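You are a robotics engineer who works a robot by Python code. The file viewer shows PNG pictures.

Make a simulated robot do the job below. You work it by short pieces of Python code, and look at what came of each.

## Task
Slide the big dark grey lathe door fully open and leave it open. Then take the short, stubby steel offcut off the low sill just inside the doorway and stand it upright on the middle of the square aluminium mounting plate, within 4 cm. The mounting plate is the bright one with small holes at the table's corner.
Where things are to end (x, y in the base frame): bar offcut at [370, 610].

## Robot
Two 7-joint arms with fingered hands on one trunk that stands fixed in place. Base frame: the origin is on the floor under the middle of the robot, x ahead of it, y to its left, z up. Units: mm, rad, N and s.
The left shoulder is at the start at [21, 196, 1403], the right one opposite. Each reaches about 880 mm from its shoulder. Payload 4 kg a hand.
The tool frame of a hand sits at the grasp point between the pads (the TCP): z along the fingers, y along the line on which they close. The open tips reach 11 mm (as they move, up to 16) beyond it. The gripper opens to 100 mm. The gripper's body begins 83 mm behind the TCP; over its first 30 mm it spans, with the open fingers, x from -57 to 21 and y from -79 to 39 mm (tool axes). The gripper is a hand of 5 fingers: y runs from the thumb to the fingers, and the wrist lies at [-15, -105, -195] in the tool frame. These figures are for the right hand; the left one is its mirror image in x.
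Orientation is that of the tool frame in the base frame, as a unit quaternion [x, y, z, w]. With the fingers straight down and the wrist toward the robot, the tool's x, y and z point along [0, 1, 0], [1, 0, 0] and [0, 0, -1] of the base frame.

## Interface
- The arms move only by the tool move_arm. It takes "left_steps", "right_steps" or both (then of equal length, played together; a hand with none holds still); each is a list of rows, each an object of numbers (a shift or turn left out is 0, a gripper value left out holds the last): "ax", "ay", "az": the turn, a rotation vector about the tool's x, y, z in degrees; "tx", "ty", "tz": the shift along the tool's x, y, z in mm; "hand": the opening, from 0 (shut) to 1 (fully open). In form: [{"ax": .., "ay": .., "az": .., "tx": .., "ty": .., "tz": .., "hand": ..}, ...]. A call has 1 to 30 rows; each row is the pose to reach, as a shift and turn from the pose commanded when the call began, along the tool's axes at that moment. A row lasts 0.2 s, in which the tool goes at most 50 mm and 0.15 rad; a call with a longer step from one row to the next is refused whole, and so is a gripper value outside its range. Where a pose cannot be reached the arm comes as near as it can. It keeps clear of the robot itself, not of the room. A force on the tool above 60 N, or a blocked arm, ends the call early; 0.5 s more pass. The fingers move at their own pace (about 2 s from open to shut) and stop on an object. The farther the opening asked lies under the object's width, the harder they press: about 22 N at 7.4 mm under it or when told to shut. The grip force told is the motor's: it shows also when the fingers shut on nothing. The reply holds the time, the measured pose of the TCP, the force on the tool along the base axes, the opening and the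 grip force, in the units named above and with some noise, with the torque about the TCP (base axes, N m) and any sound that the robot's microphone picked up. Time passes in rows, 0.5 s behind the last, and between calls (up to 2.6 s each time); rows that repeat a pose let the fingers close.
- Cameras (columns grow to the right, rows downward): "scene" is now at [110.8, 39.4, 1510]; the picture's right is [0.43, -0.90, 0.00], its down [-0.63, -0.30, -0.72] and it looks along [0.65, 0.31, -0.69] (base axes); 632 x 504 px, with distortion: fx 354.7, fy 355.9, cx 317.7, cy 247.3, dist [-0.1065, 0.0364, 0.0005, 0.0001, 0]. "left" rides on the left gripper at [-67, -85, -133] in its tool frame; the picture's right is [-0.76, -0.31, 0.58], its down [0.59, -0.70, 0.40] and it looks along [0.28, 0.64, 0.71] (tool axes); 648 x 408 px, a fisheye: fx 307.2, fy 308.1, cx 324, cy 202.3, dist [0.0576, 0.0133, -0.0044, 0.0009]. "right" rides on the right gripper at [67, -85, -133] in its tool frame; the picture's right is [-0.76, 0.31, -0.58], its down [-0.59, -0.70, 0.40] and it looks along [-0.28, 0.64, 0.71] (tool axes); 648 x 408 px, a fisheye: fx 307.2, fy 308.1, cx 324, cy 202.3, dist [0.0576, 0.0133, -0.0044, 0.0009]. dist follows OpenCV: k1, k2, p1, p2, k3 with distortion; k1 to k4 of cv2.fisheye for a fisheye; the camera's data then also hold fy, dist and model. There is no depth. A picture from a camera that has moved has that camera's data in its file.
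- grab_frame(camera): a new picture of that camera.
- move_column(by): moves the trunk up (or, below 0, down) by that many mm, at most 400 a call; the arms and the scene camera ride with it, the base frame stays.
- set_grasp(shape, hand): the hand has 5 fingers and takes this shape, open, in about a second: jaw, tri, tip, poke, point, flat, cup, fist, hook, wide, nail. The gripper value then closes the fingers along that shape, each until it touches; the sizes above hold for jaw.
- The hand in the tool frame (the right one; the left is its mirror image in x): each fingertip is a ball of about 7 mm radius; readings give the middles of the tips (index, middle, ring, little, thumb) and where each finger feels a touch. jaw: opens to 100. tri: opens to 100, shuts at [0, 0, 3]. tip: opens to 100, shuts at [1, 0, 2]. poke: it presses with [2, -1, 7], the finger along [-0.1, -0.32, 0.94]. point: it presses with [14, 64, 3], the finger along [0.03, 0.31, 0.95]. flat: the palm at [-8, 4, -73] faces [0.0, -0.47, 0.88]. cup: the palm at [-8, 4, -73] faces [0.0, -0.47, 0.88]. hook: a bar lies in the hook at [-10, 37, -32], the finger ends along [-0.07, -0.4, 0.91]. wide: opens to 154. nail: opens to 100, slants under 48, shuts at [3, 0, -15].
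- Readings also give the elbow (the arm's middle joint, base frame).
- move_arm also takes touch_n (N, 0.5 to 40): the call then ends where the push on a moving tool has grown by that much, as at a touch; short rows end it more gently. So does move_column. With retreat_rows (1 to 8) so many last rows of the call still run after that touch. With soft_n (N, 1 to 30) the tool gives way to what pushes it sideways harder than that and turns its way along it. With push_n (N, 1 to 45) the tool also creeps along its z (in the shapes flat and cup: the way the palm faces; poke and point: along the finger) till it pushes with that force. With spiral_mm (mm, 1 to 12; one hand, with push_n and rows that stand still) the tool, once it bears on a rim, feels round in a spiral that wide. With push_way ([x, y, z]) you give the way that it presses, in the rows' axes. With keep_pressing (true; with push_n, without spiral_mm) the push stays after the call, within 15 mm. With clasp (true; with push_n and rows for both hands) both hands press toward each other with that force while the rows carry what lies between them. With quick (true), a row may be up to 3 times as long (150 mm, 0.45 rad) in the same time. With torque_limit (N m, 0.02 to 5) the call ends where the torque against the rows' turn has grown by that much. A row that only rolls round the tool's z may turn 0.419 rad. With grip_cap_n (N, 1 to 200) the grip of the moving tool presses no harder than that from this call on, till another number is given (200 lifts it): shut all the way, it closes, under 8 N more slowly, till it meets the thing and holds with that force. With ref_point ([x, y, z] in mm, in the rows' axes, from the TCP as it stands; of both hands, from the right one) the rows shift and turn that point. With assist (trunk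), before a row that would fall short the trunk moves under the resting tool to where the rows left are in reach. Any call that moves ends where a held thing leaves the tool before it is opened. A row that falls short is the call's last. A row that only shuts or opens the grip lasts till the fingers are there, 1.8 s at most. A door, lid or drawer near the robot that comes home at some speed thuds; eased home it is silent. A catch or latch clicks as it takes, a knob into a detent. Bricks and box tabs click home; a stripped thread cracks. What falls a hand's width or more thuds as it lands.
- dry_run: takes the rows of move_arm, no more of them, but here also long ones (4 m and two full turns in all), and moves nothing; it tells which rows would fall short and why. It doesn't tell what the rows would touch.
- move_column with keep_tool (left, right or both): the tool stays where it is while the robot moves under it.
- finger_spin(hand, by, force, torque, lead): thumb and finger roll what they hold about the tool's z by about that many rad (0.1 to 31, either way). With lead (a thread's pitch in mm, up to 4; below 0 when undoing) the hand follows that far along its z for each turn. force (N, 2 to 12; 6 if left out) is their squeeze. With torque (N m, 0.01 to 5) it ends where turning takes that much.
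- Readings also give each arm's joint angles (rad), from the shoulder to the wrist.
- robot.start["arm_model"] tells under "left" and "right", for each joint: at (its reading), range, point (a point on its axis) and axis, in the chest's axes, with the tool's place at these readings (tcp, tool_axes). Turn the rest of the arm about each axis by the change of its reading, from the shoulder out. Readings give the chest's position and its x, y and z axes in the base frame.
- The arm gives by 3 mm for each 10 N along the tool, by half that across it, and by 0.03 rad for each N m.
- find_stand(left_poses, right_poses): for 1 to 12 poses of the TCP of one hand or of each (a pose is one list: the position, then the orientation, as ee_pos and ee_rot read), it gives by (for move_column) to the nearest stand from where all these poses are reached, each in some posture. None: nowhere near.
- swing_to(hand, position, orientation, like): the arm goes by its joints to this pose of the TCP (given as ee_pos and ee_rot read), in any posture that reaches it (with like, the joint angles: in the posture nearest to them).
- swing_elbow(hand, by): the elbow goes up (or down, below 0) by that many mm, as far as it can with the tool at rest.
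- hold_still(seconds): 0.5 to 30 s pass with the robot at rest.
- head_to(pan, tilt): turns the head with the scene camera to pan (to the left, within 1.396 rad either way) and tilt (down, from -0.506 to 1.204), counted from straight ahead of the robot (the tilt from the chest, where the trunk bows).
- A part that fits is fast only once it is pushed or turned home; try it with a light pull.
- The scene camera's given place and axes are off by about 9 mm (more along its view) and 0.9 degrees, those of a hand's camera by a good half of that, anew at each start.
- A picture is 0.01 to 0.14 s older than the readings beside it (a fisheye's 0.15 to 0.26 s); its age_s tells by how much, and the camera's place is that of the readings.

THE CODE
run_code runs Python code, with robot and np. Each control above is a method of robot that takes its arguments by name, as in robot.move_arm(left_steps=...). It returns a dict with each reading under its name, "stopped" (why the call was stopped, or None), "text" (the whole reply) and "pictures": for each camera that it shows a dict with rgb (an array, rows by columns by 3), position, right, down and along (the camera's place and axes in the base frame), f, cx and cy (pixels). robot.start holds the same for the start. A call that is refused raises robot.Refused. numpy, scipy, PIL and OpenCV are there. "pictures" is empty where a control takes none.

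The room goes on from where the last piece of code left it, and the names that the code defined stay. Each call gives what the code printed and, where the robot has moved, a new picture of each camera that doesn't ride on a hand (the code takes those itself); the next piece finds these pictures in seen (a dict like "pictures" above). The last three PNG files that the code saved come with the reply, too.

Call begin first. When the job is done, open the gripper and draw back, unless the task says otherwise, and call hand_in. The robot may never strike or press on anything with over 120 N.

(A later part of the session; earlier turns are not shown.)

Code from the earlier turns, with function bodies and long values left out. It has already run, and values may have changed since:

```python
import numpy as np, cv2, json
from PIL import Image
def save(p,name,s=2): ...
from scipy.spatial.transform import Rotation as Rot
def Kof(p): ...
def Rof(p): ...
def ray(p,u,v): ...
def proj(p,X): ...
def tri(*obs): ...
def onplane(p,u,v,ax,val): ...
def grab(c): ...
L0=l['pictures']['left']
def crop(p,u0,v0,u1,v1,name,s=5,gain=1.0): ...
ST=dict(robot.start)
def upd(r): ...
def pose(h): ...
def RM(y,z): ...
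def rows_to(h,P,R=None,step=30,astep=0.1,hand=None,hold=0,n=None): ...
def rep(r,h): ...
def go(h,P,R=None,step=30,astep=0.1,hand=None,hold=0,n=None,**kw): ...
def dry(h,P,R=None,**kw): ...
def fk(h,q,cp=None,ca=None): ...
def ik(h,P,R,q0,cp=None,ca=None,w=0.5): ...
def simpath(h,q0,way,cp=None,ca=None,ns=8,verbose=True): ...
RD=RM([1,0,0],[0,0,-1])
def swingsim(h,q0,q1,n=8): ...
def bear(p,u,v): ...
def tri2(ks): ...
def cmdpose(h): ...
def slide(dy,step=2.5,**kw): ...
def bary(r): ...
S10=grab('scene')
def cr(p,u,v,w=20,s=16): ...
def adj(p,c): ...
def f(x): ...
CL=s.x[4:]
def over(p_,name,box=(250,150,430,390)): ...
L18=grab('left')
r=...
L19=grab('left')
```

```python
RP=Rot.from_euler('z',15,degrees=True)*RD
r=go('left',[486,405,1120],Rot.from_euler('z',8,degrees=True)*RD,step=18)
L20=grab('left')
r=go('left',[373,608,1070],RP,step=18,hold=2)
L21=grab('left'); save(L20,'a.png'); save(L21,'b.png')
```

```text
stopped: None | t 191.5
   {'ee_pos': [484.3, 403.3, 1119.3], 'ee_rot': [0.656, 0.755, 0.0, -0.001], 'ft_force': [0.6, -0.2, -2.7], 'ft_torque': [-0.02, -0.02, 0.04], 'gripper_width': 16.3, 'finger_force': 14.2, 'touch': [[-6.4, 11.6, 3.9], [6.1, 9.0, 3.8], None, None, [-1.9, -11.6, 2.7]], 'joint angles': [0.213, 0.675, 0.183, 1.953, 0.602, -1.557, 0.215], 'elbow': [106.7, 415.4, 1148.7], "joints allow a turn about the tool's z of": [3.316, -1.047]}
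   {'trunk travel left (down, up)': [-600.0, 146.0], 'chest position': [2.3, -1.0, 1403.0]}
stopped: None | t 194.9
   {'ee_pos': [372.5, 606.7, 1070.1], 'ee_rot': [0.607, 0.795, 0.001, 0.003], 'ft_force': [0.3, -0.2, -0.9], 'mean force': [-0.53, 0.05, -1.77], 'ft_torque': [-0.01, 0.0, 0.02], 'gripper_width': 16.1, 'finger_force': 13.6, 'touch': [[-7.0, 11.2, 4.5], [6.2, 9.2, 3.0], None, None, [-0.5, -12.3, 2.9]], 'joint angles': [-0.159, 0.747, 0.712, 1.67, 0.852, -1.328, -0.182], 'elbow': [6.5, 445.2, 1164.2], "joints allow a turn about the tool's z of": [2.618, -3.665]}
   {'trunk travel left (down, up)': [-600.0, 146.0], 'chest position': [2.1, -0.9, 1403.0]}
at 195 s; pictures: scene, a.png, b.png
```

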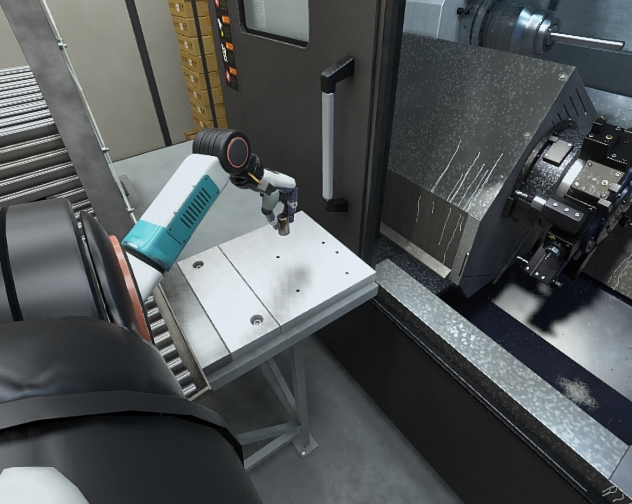

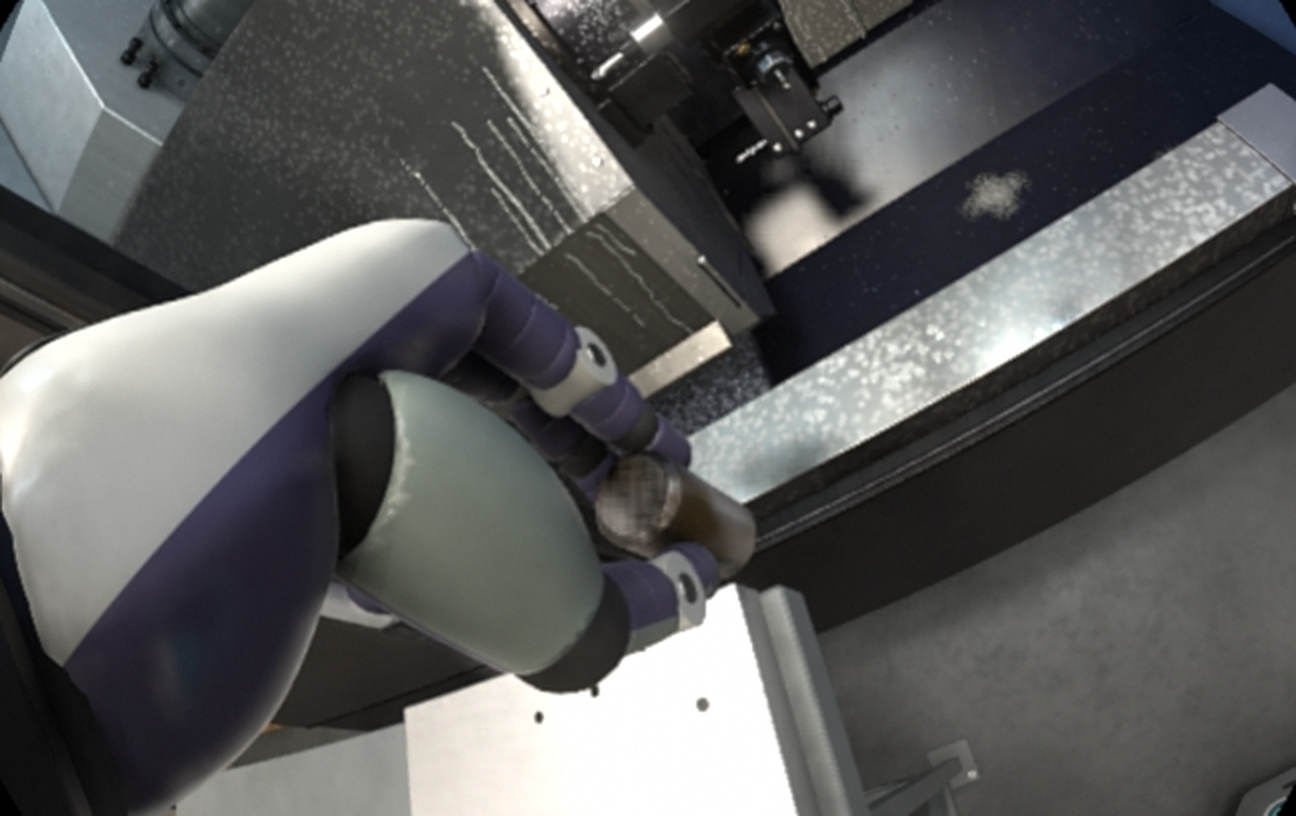

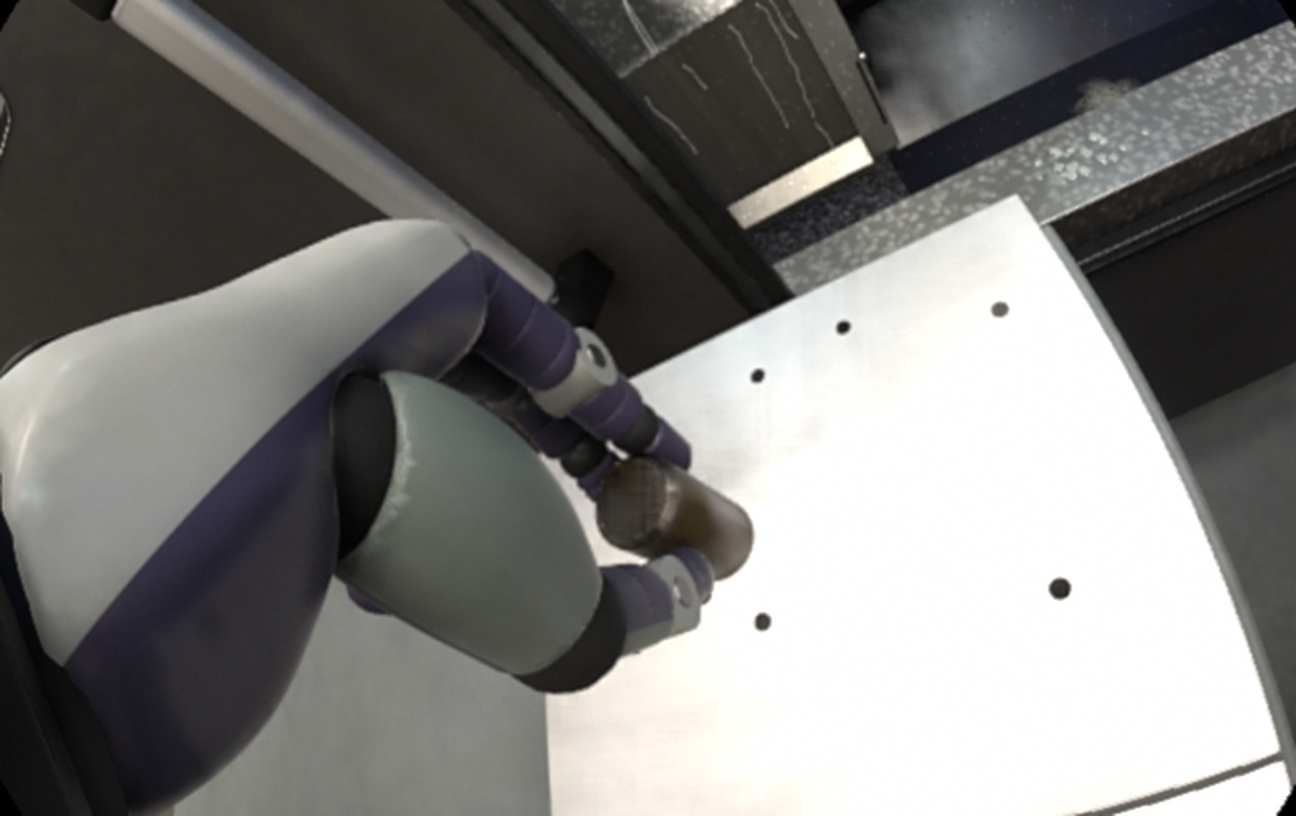

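```python
a0,a20,a21=adj(L0,CL),adj(L20,CL),adj(L21,CL)
print('corner',tri((a0,428.5,225.5),(a20,368,291),(a21,508,97)))
print('hole1',tri((a0,426.5,260),(a20,351,352),(a21,499.7,154.5)))
print('hole2',tri((a0,368.5,285),(a20,269,358.3),(a21,378.5,187.7)))
print('hole3',tri((a0,449,326),(a21,529.7,294)))
print('hole4',tri((a0,384,347.3),(a21,381,310.5)))
print('corner2',tri((a0,310,302),(a20,202,353.5)))
print('seam',tri((a0,504,353),(a21,641,378)))
```

```text
corner (array([518.8, 460.5, 953.4]), [0.6, 0.5, 0.4])
hole1 (array([462.3, 496.4, 956.6]), [1.2, 0.6, 0.5])
hole2 (array([483.9, 614.4, 956.7]), [0.8, 0.5, 0.3])
hole3 (array([344.1, 517.8, 957.9]), [0.3, 0.3])
hole4 (array([373.3, 648.8, 925.1]), [0.3, 0.3])
corner2 (array([514.6, 741.1, 970.7]), [0.2, 0.2])
seam (array([265.1, 463.4, 958.3]), [0.4, 0.4])
at 195 s; pictures: none, as the robot has not moved
```

```python
print('hole4',onplane(a21,381,310.5,2,956))
r=go('left',[374,609,1003],RP,step=10,hold=2,touch_n=4)
if not r['stopped']:
    r=upd(robot.move_arm(left_steps=[dict(tz=1.0*i) for i in range(1,27)],touch_n=2.5)); rep(r,'left')
    r=upd(robot.hold_still(seconds=1.0)); rep(r,'left')
L22=grab('left'); save(L22,'a.png')
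```

```text
hole4 [365.9 635.5 956. ]
stopped: None | t 198.1
   {'ee_pos': [375.8, 612.2, 1003.2], 'ee_rot': [0.609, 0.793, 0.0, -0.001], 'ft_force': [-0.6, -0.2, -2.3], 'mean force': [-0.02, 0.24, -1.93], 'ft_torque': [-0.02, 0.0, 0.02], 'gripper_width': 15.5, 'finger_force': 14.1, 'touch': [[-7.9, 10.7, 4.1], [6.9, 8.5, 2.6], None, None, [-0.4, -13.8, 2.9]], 'joint angles': [-0.152, 0.686, 0.644, 1.546, 0.82, -1.182, -0.269], 'elbow': [4.5, 424.5, 1149.0], "joints allow a turn about the tool's z of": [1.571, -3.142]}
   {'trunk travel left (down, up)': [-600.0, 146.0], 'chest position': [2.0, -0.8, 1403.0]}
stopped: stopped in row 23 (left hand): the force on the tool changed by as much as was asked; the commanded pose now lies on the row's line, as far along as the tool got | t 203.2
   {'ee_pos': [375.3, 612.9, 983.6], 'ee_rot': [0.61, 0.793, 0.0, -0.001], 'ft_force': [0.3, -0.3, -0.4], 'ft_torque': [0.0, -0.01, 0.0], 'gripper_width': 14.6, 'finger_force': 13.6, 'touch': [[-7.2, 10.9, 3.8], [6.7, 7.8, 3.4], None, None, [-0.6, -13.4, 3.2]], 'joint angles': [-0.148, 0.668, 0.628, 1.508, 0.817, -1.138, -0.295], 'elbow': [8.1, 421.9, 1142.1], "joints allow a turn about the tool's z of": [1.571, -2.967]}
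   {'trunk travel left (down, up)': [-599.0, 147.0], 'chest position': [1.9, -1.0, 1403.0], 'stopped in row 23 (left hand)': "the force on the tool changed by as much as was asked; the commanded pose now lies on the row's line, as far along as the tool got"}
stopped: None | t 204.2
   {'ee_pos': [375.0, 611.3, 984.6], 'ee_rot': [0.609, 0.793, 0.0, -0.001], 'ft_force': [0.7, 0.7, -0.7], 'mean force': [-0.12, 0.19, -1.11], 'ft_torque': [0.02, 0.02, 0.01], 'gripper_width': 14.6, 'finger_force': 14.2, 'touch': [[-6.8, 11.4, 4.1], [6.7, 8.3, 3.6], None, None, [-1.7, -12.9, 2.7]], 'joint angles': [-0.15, 0.667, 0.628, 1.511, 0.815, -1.138, -0.293], 'elbow': [4.2, 422.7, 1145.5]}
   {'trunk travel left (down, up)': [-599.0, 147.0], 'chest position': [2.1, -0.8, 1403.0]}
at 204 s; pictures: scene, a.png
```

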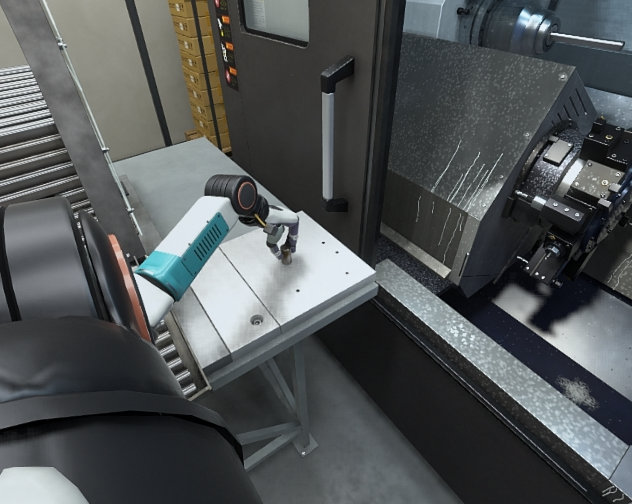

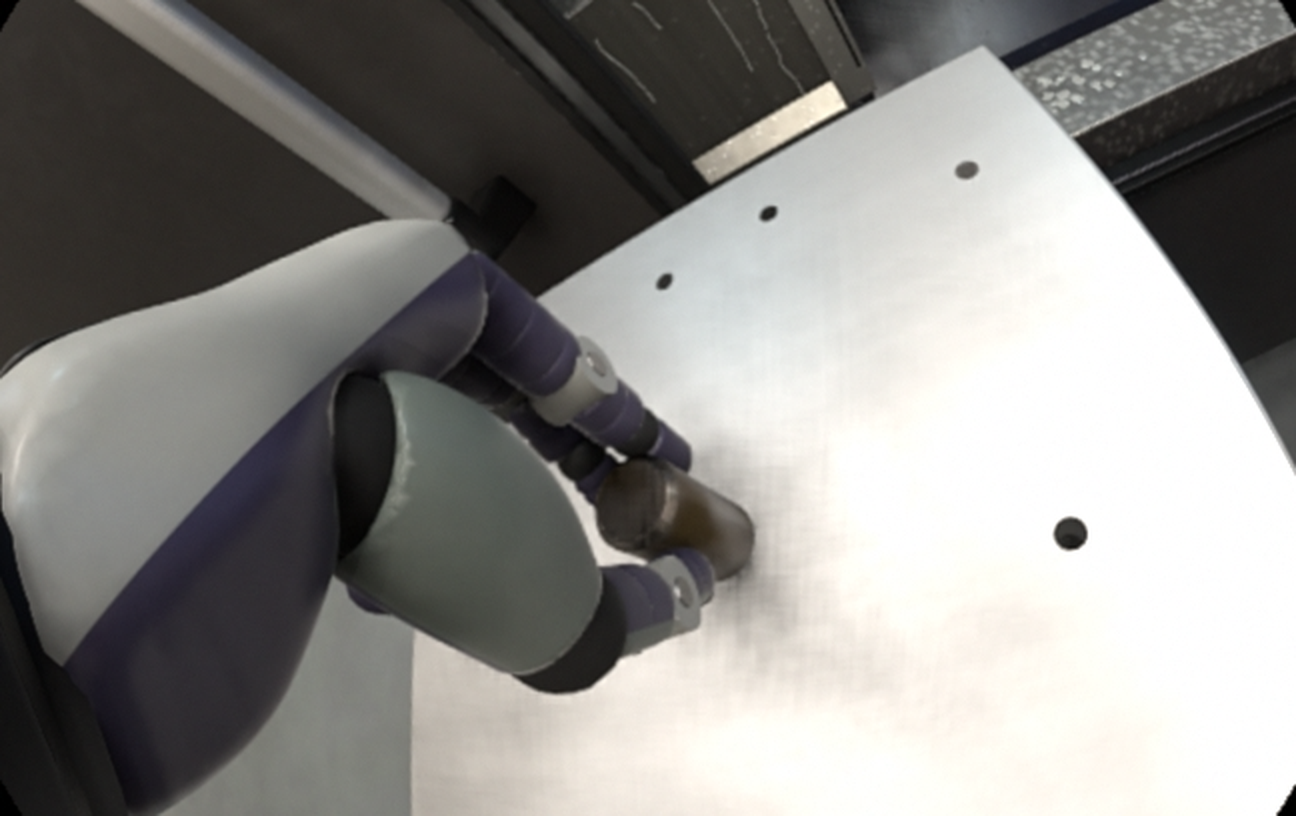

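```python
r=upd(robot.move_arm(left_steps=[dict(tz=0.5),dict(tz=1.0)]+[dict(tz=1.0)]*4)); rep(r,'left')
if r['left_mean force'][2]>-0.7:
    r=upd(robot.move_arm(left_steps=[dict(hand=h) for h in (0.12,0.18,0.24,0.3,0.4,0.5,0.6,0.6)])); rep(r,'left')
L23=grab('left'); save(L23,'a.png')
```

```text
stopped: None | t 205.4
   {'ee_pos': [375.2, 611.5, 984.3], 'ee_rot': [0.609, 0.793, 0.0, -0.001], 'ft_force': [-0.2, -0.6, 0.1], 'mean force': [-0.34, 0.8, 0.15], 'ft_torque': [-0.01, 0.02, -0.01], 'gripper_width': 14.6, 'finger_force': 14.7, 'touch': [[-6.8, 10.5, 4.1], [6.8, 7.9, 3.5], None, None, [-0.2, -13.3, 2.7]], 'joint angles': [-0.148, 0.667, 0.628, 1.51, 0.815, -1.138, -0.293], 'elbow': [4.2, 422.7, 1145.5], "joints allow a turn about the tool's z of": [1.571, -2.967]}
   {'trunk travel left (down, up)': [-599.0, 147.0], 'chest position': [1.9, -0.9, 1403.0]}
stopped: None | t 208.8
   {'ee_pos': [374.8, 612.0, 982.9], 'ee_rot': [0.609, 0.793, 0.0, -0.001], 'ft_force': [-0.3, 0.5, -0.4], 'mean force': [0.18, 0.07, 0.11], 'ft_torque': [-0.01, 0.02, -0.03], 'gripper_width': 60.2, 'finger_force': 0.1, 'joint angles': [-0.148, 0.667, 0.627, 1.508, 0.815, -1.136, -0.295], 'elbow': [4.2, 422.7, 1145.5], "joints allow a turn about the tool's z of": [1.571, -2.967]}
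   {'trunk travel left (down, up)': [-599.0, 147.0], 'chest position': [2.0, -0.9, 1403.0]}
at 209 s; pictures: scene, a.png
```

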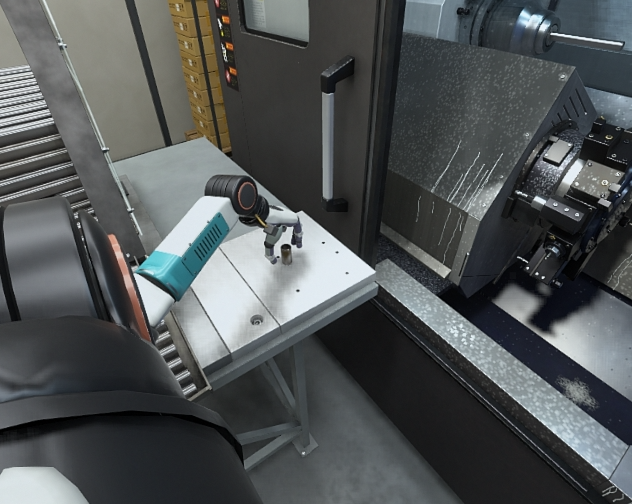

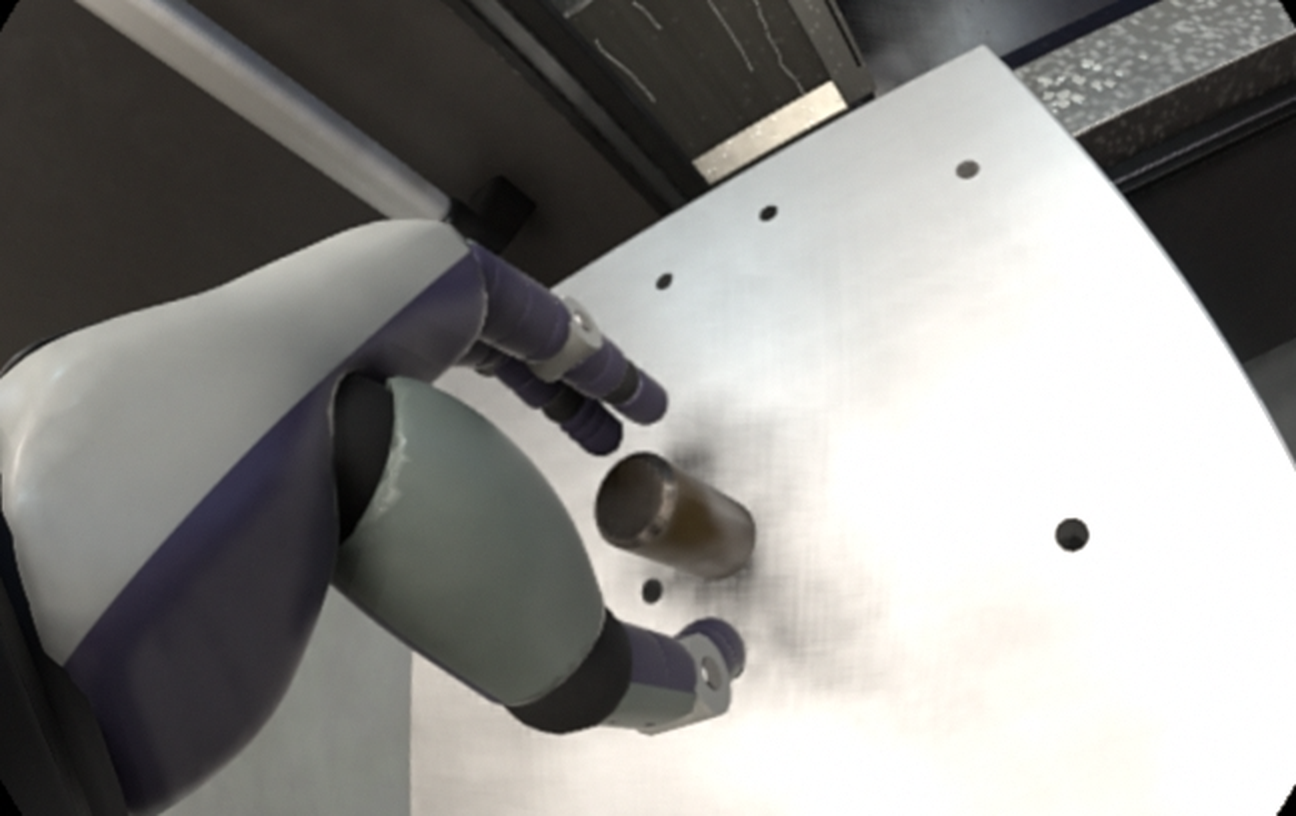

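```python
r=upd(robot.move_arm(left_steps=[dict(tz=-10.0*i) for i in range(1,11)])); rep(r,'left')
L24=grab('left')
r=go('left',[400,480,1250],RD,step=20,hand=1.0,hold=3)
upd(robot.hold_still(seconds=2.0))
upd(robot.head_to(pan=0.9,tilt=0.6)); S20=grab('scene'); L25=grab('left')
save(S20,'a.png'); save(L24,'b.png')
print('predicted base px',proj(adj(L24,CL),[374,611,954]))
ims=[np.array(Image.fromarray(x['rgb'][90:260,280:400]).resize((480,680),Image.BICUBIC)) for x in (S10,S20)]
Image.fromarray(np.hstack(ims)).save('c.png')
```

```text
stopped: None | t 211.4
   {'ee_pos': [374.4, 612.0, 1082.9], 'ee_rot': [0.609, 0.793, 0.0, -0.001], 'ft_force': [0.1, -0.3, -0.6], 'ft_torque': [0.01, -0.01, 0.0], 'gripper_width': 60.2, 'finger_force': 0.0, 'joint angles': [-0.152, 0.78, 0.71, 1.665, 0.869, -1.346, -0.173], 'elbow': [9.1, 451.3, 1169.8], "joints allow a turn about the tool's z of": [2.618, -3.665]}
   {'trunk travel left (down, up)': [-599.0, 147.0], 'chest position': [2.0, -0.9, 1403.0]}
stopped: None | t 214.3
   {'ee_pos': [399.3, 478.1, 1249.4], 'ee_rot': [0.707, 0.707, 0.001, 0.0], 'ft_force': [-0.1, 0.3, -0.8], 'mean force': [0.16, 0.03, 0.13], 'ft_torque': [0.01, 0.01, 0.01], 'gripper_width': 99.4, 'finger_force': 0.0, 'joint angles': [0.047, 1.009, 0.593, 2.014, 1.121, -1.684, 0.093], 'elbow': [58.0, 497.3, 1235.2], "joints allow a turn about the tool's z of": [1.745, -1.222]}
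   {'trunk travel left (down, up)': [-599.0, 147.0], 'chest position': [2.0, -1.0, 1403.0]}
predicted base px [[414.   296.99]]
at 217 s; pictures: scene, a.png, b.png, c.png
```

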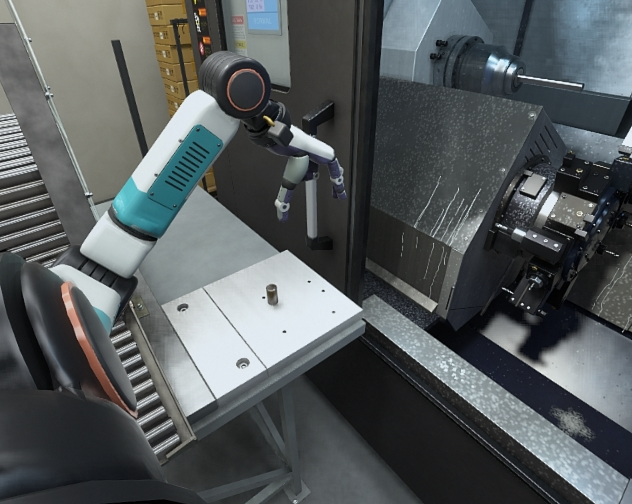

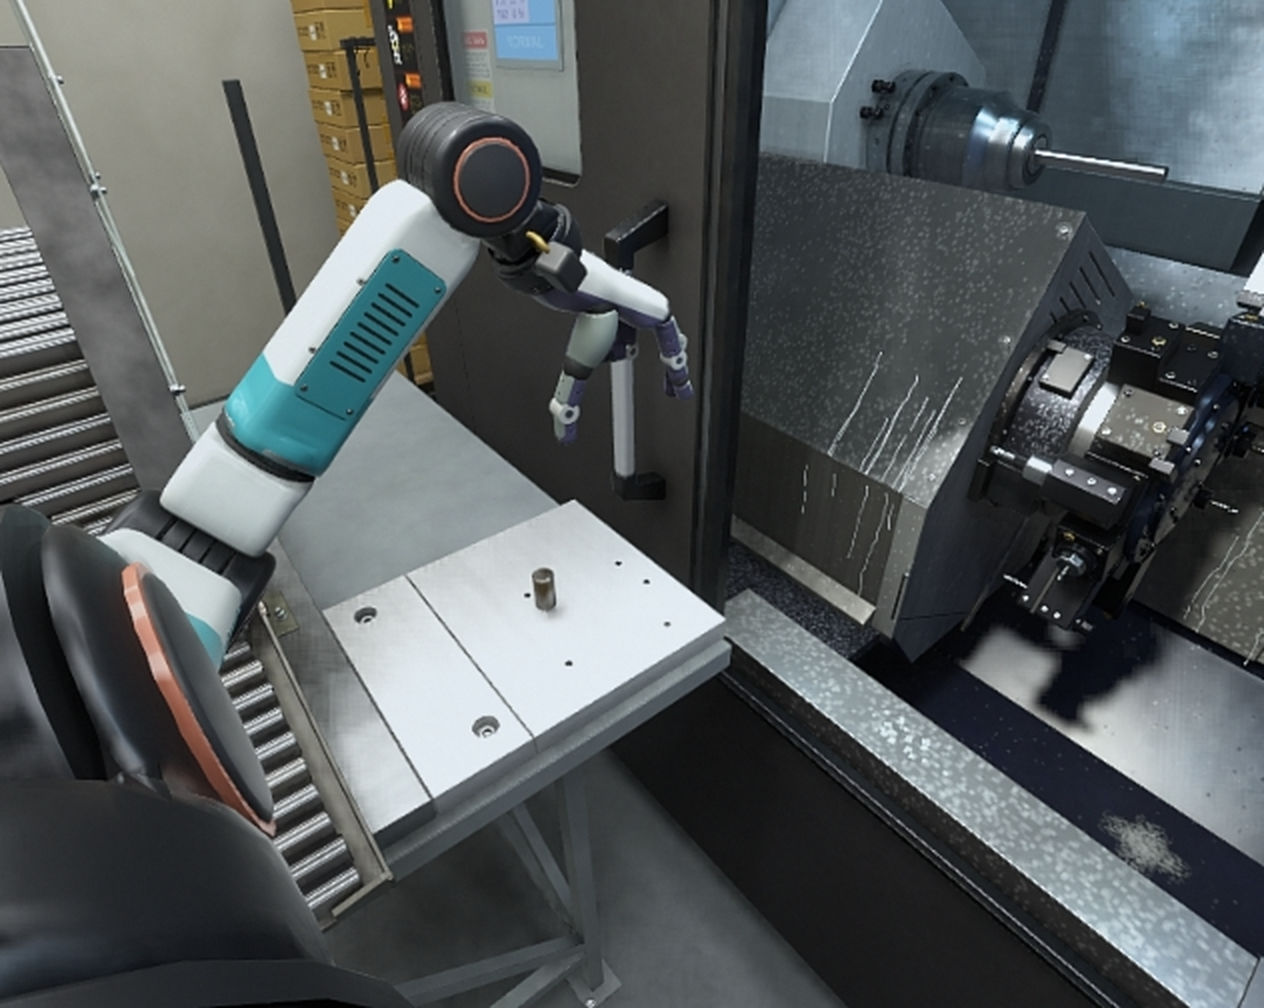

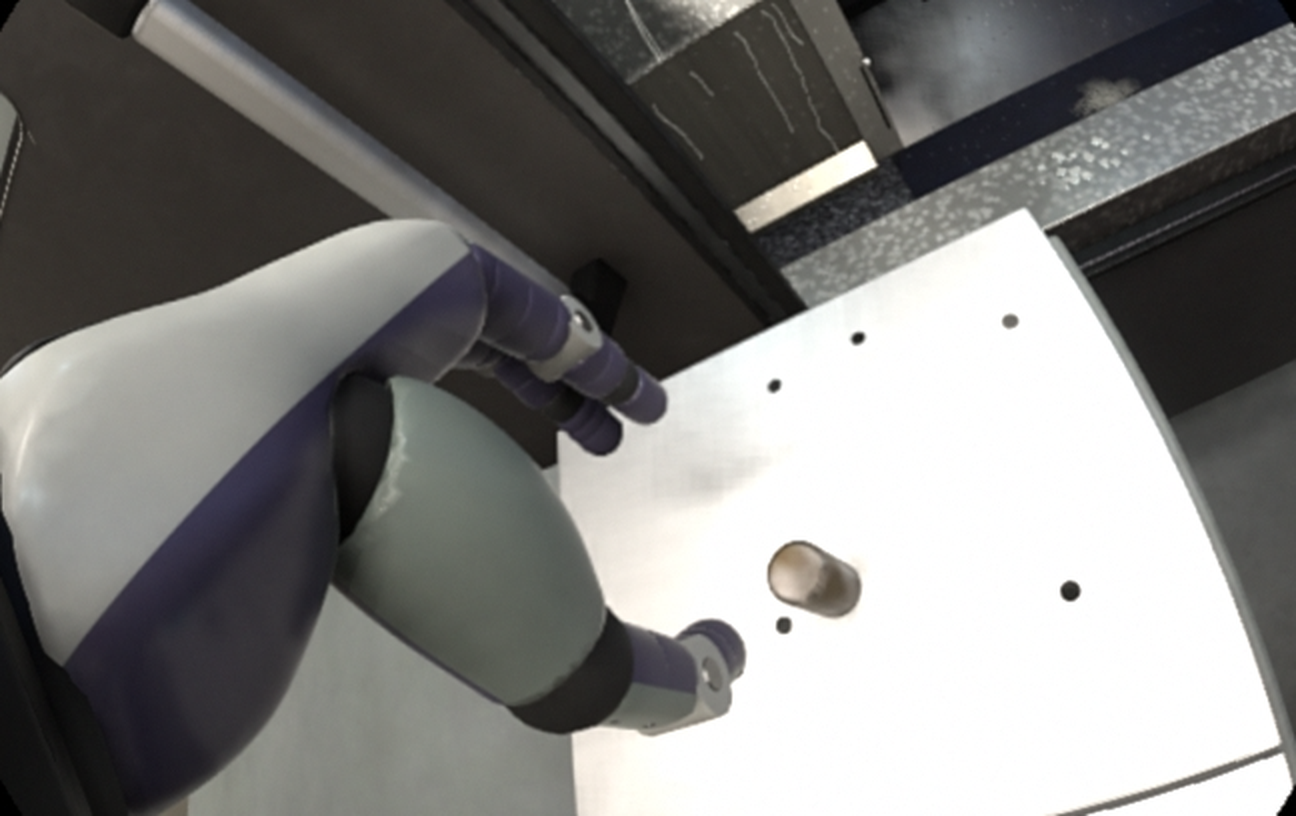

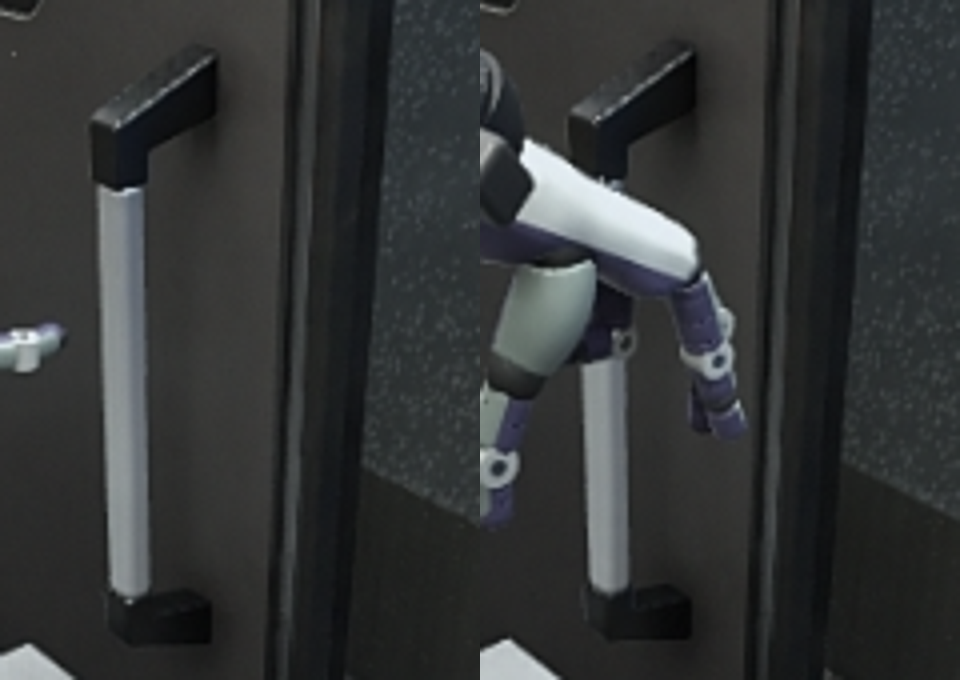

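Request:
hand_in()

```text
Handed in.
```

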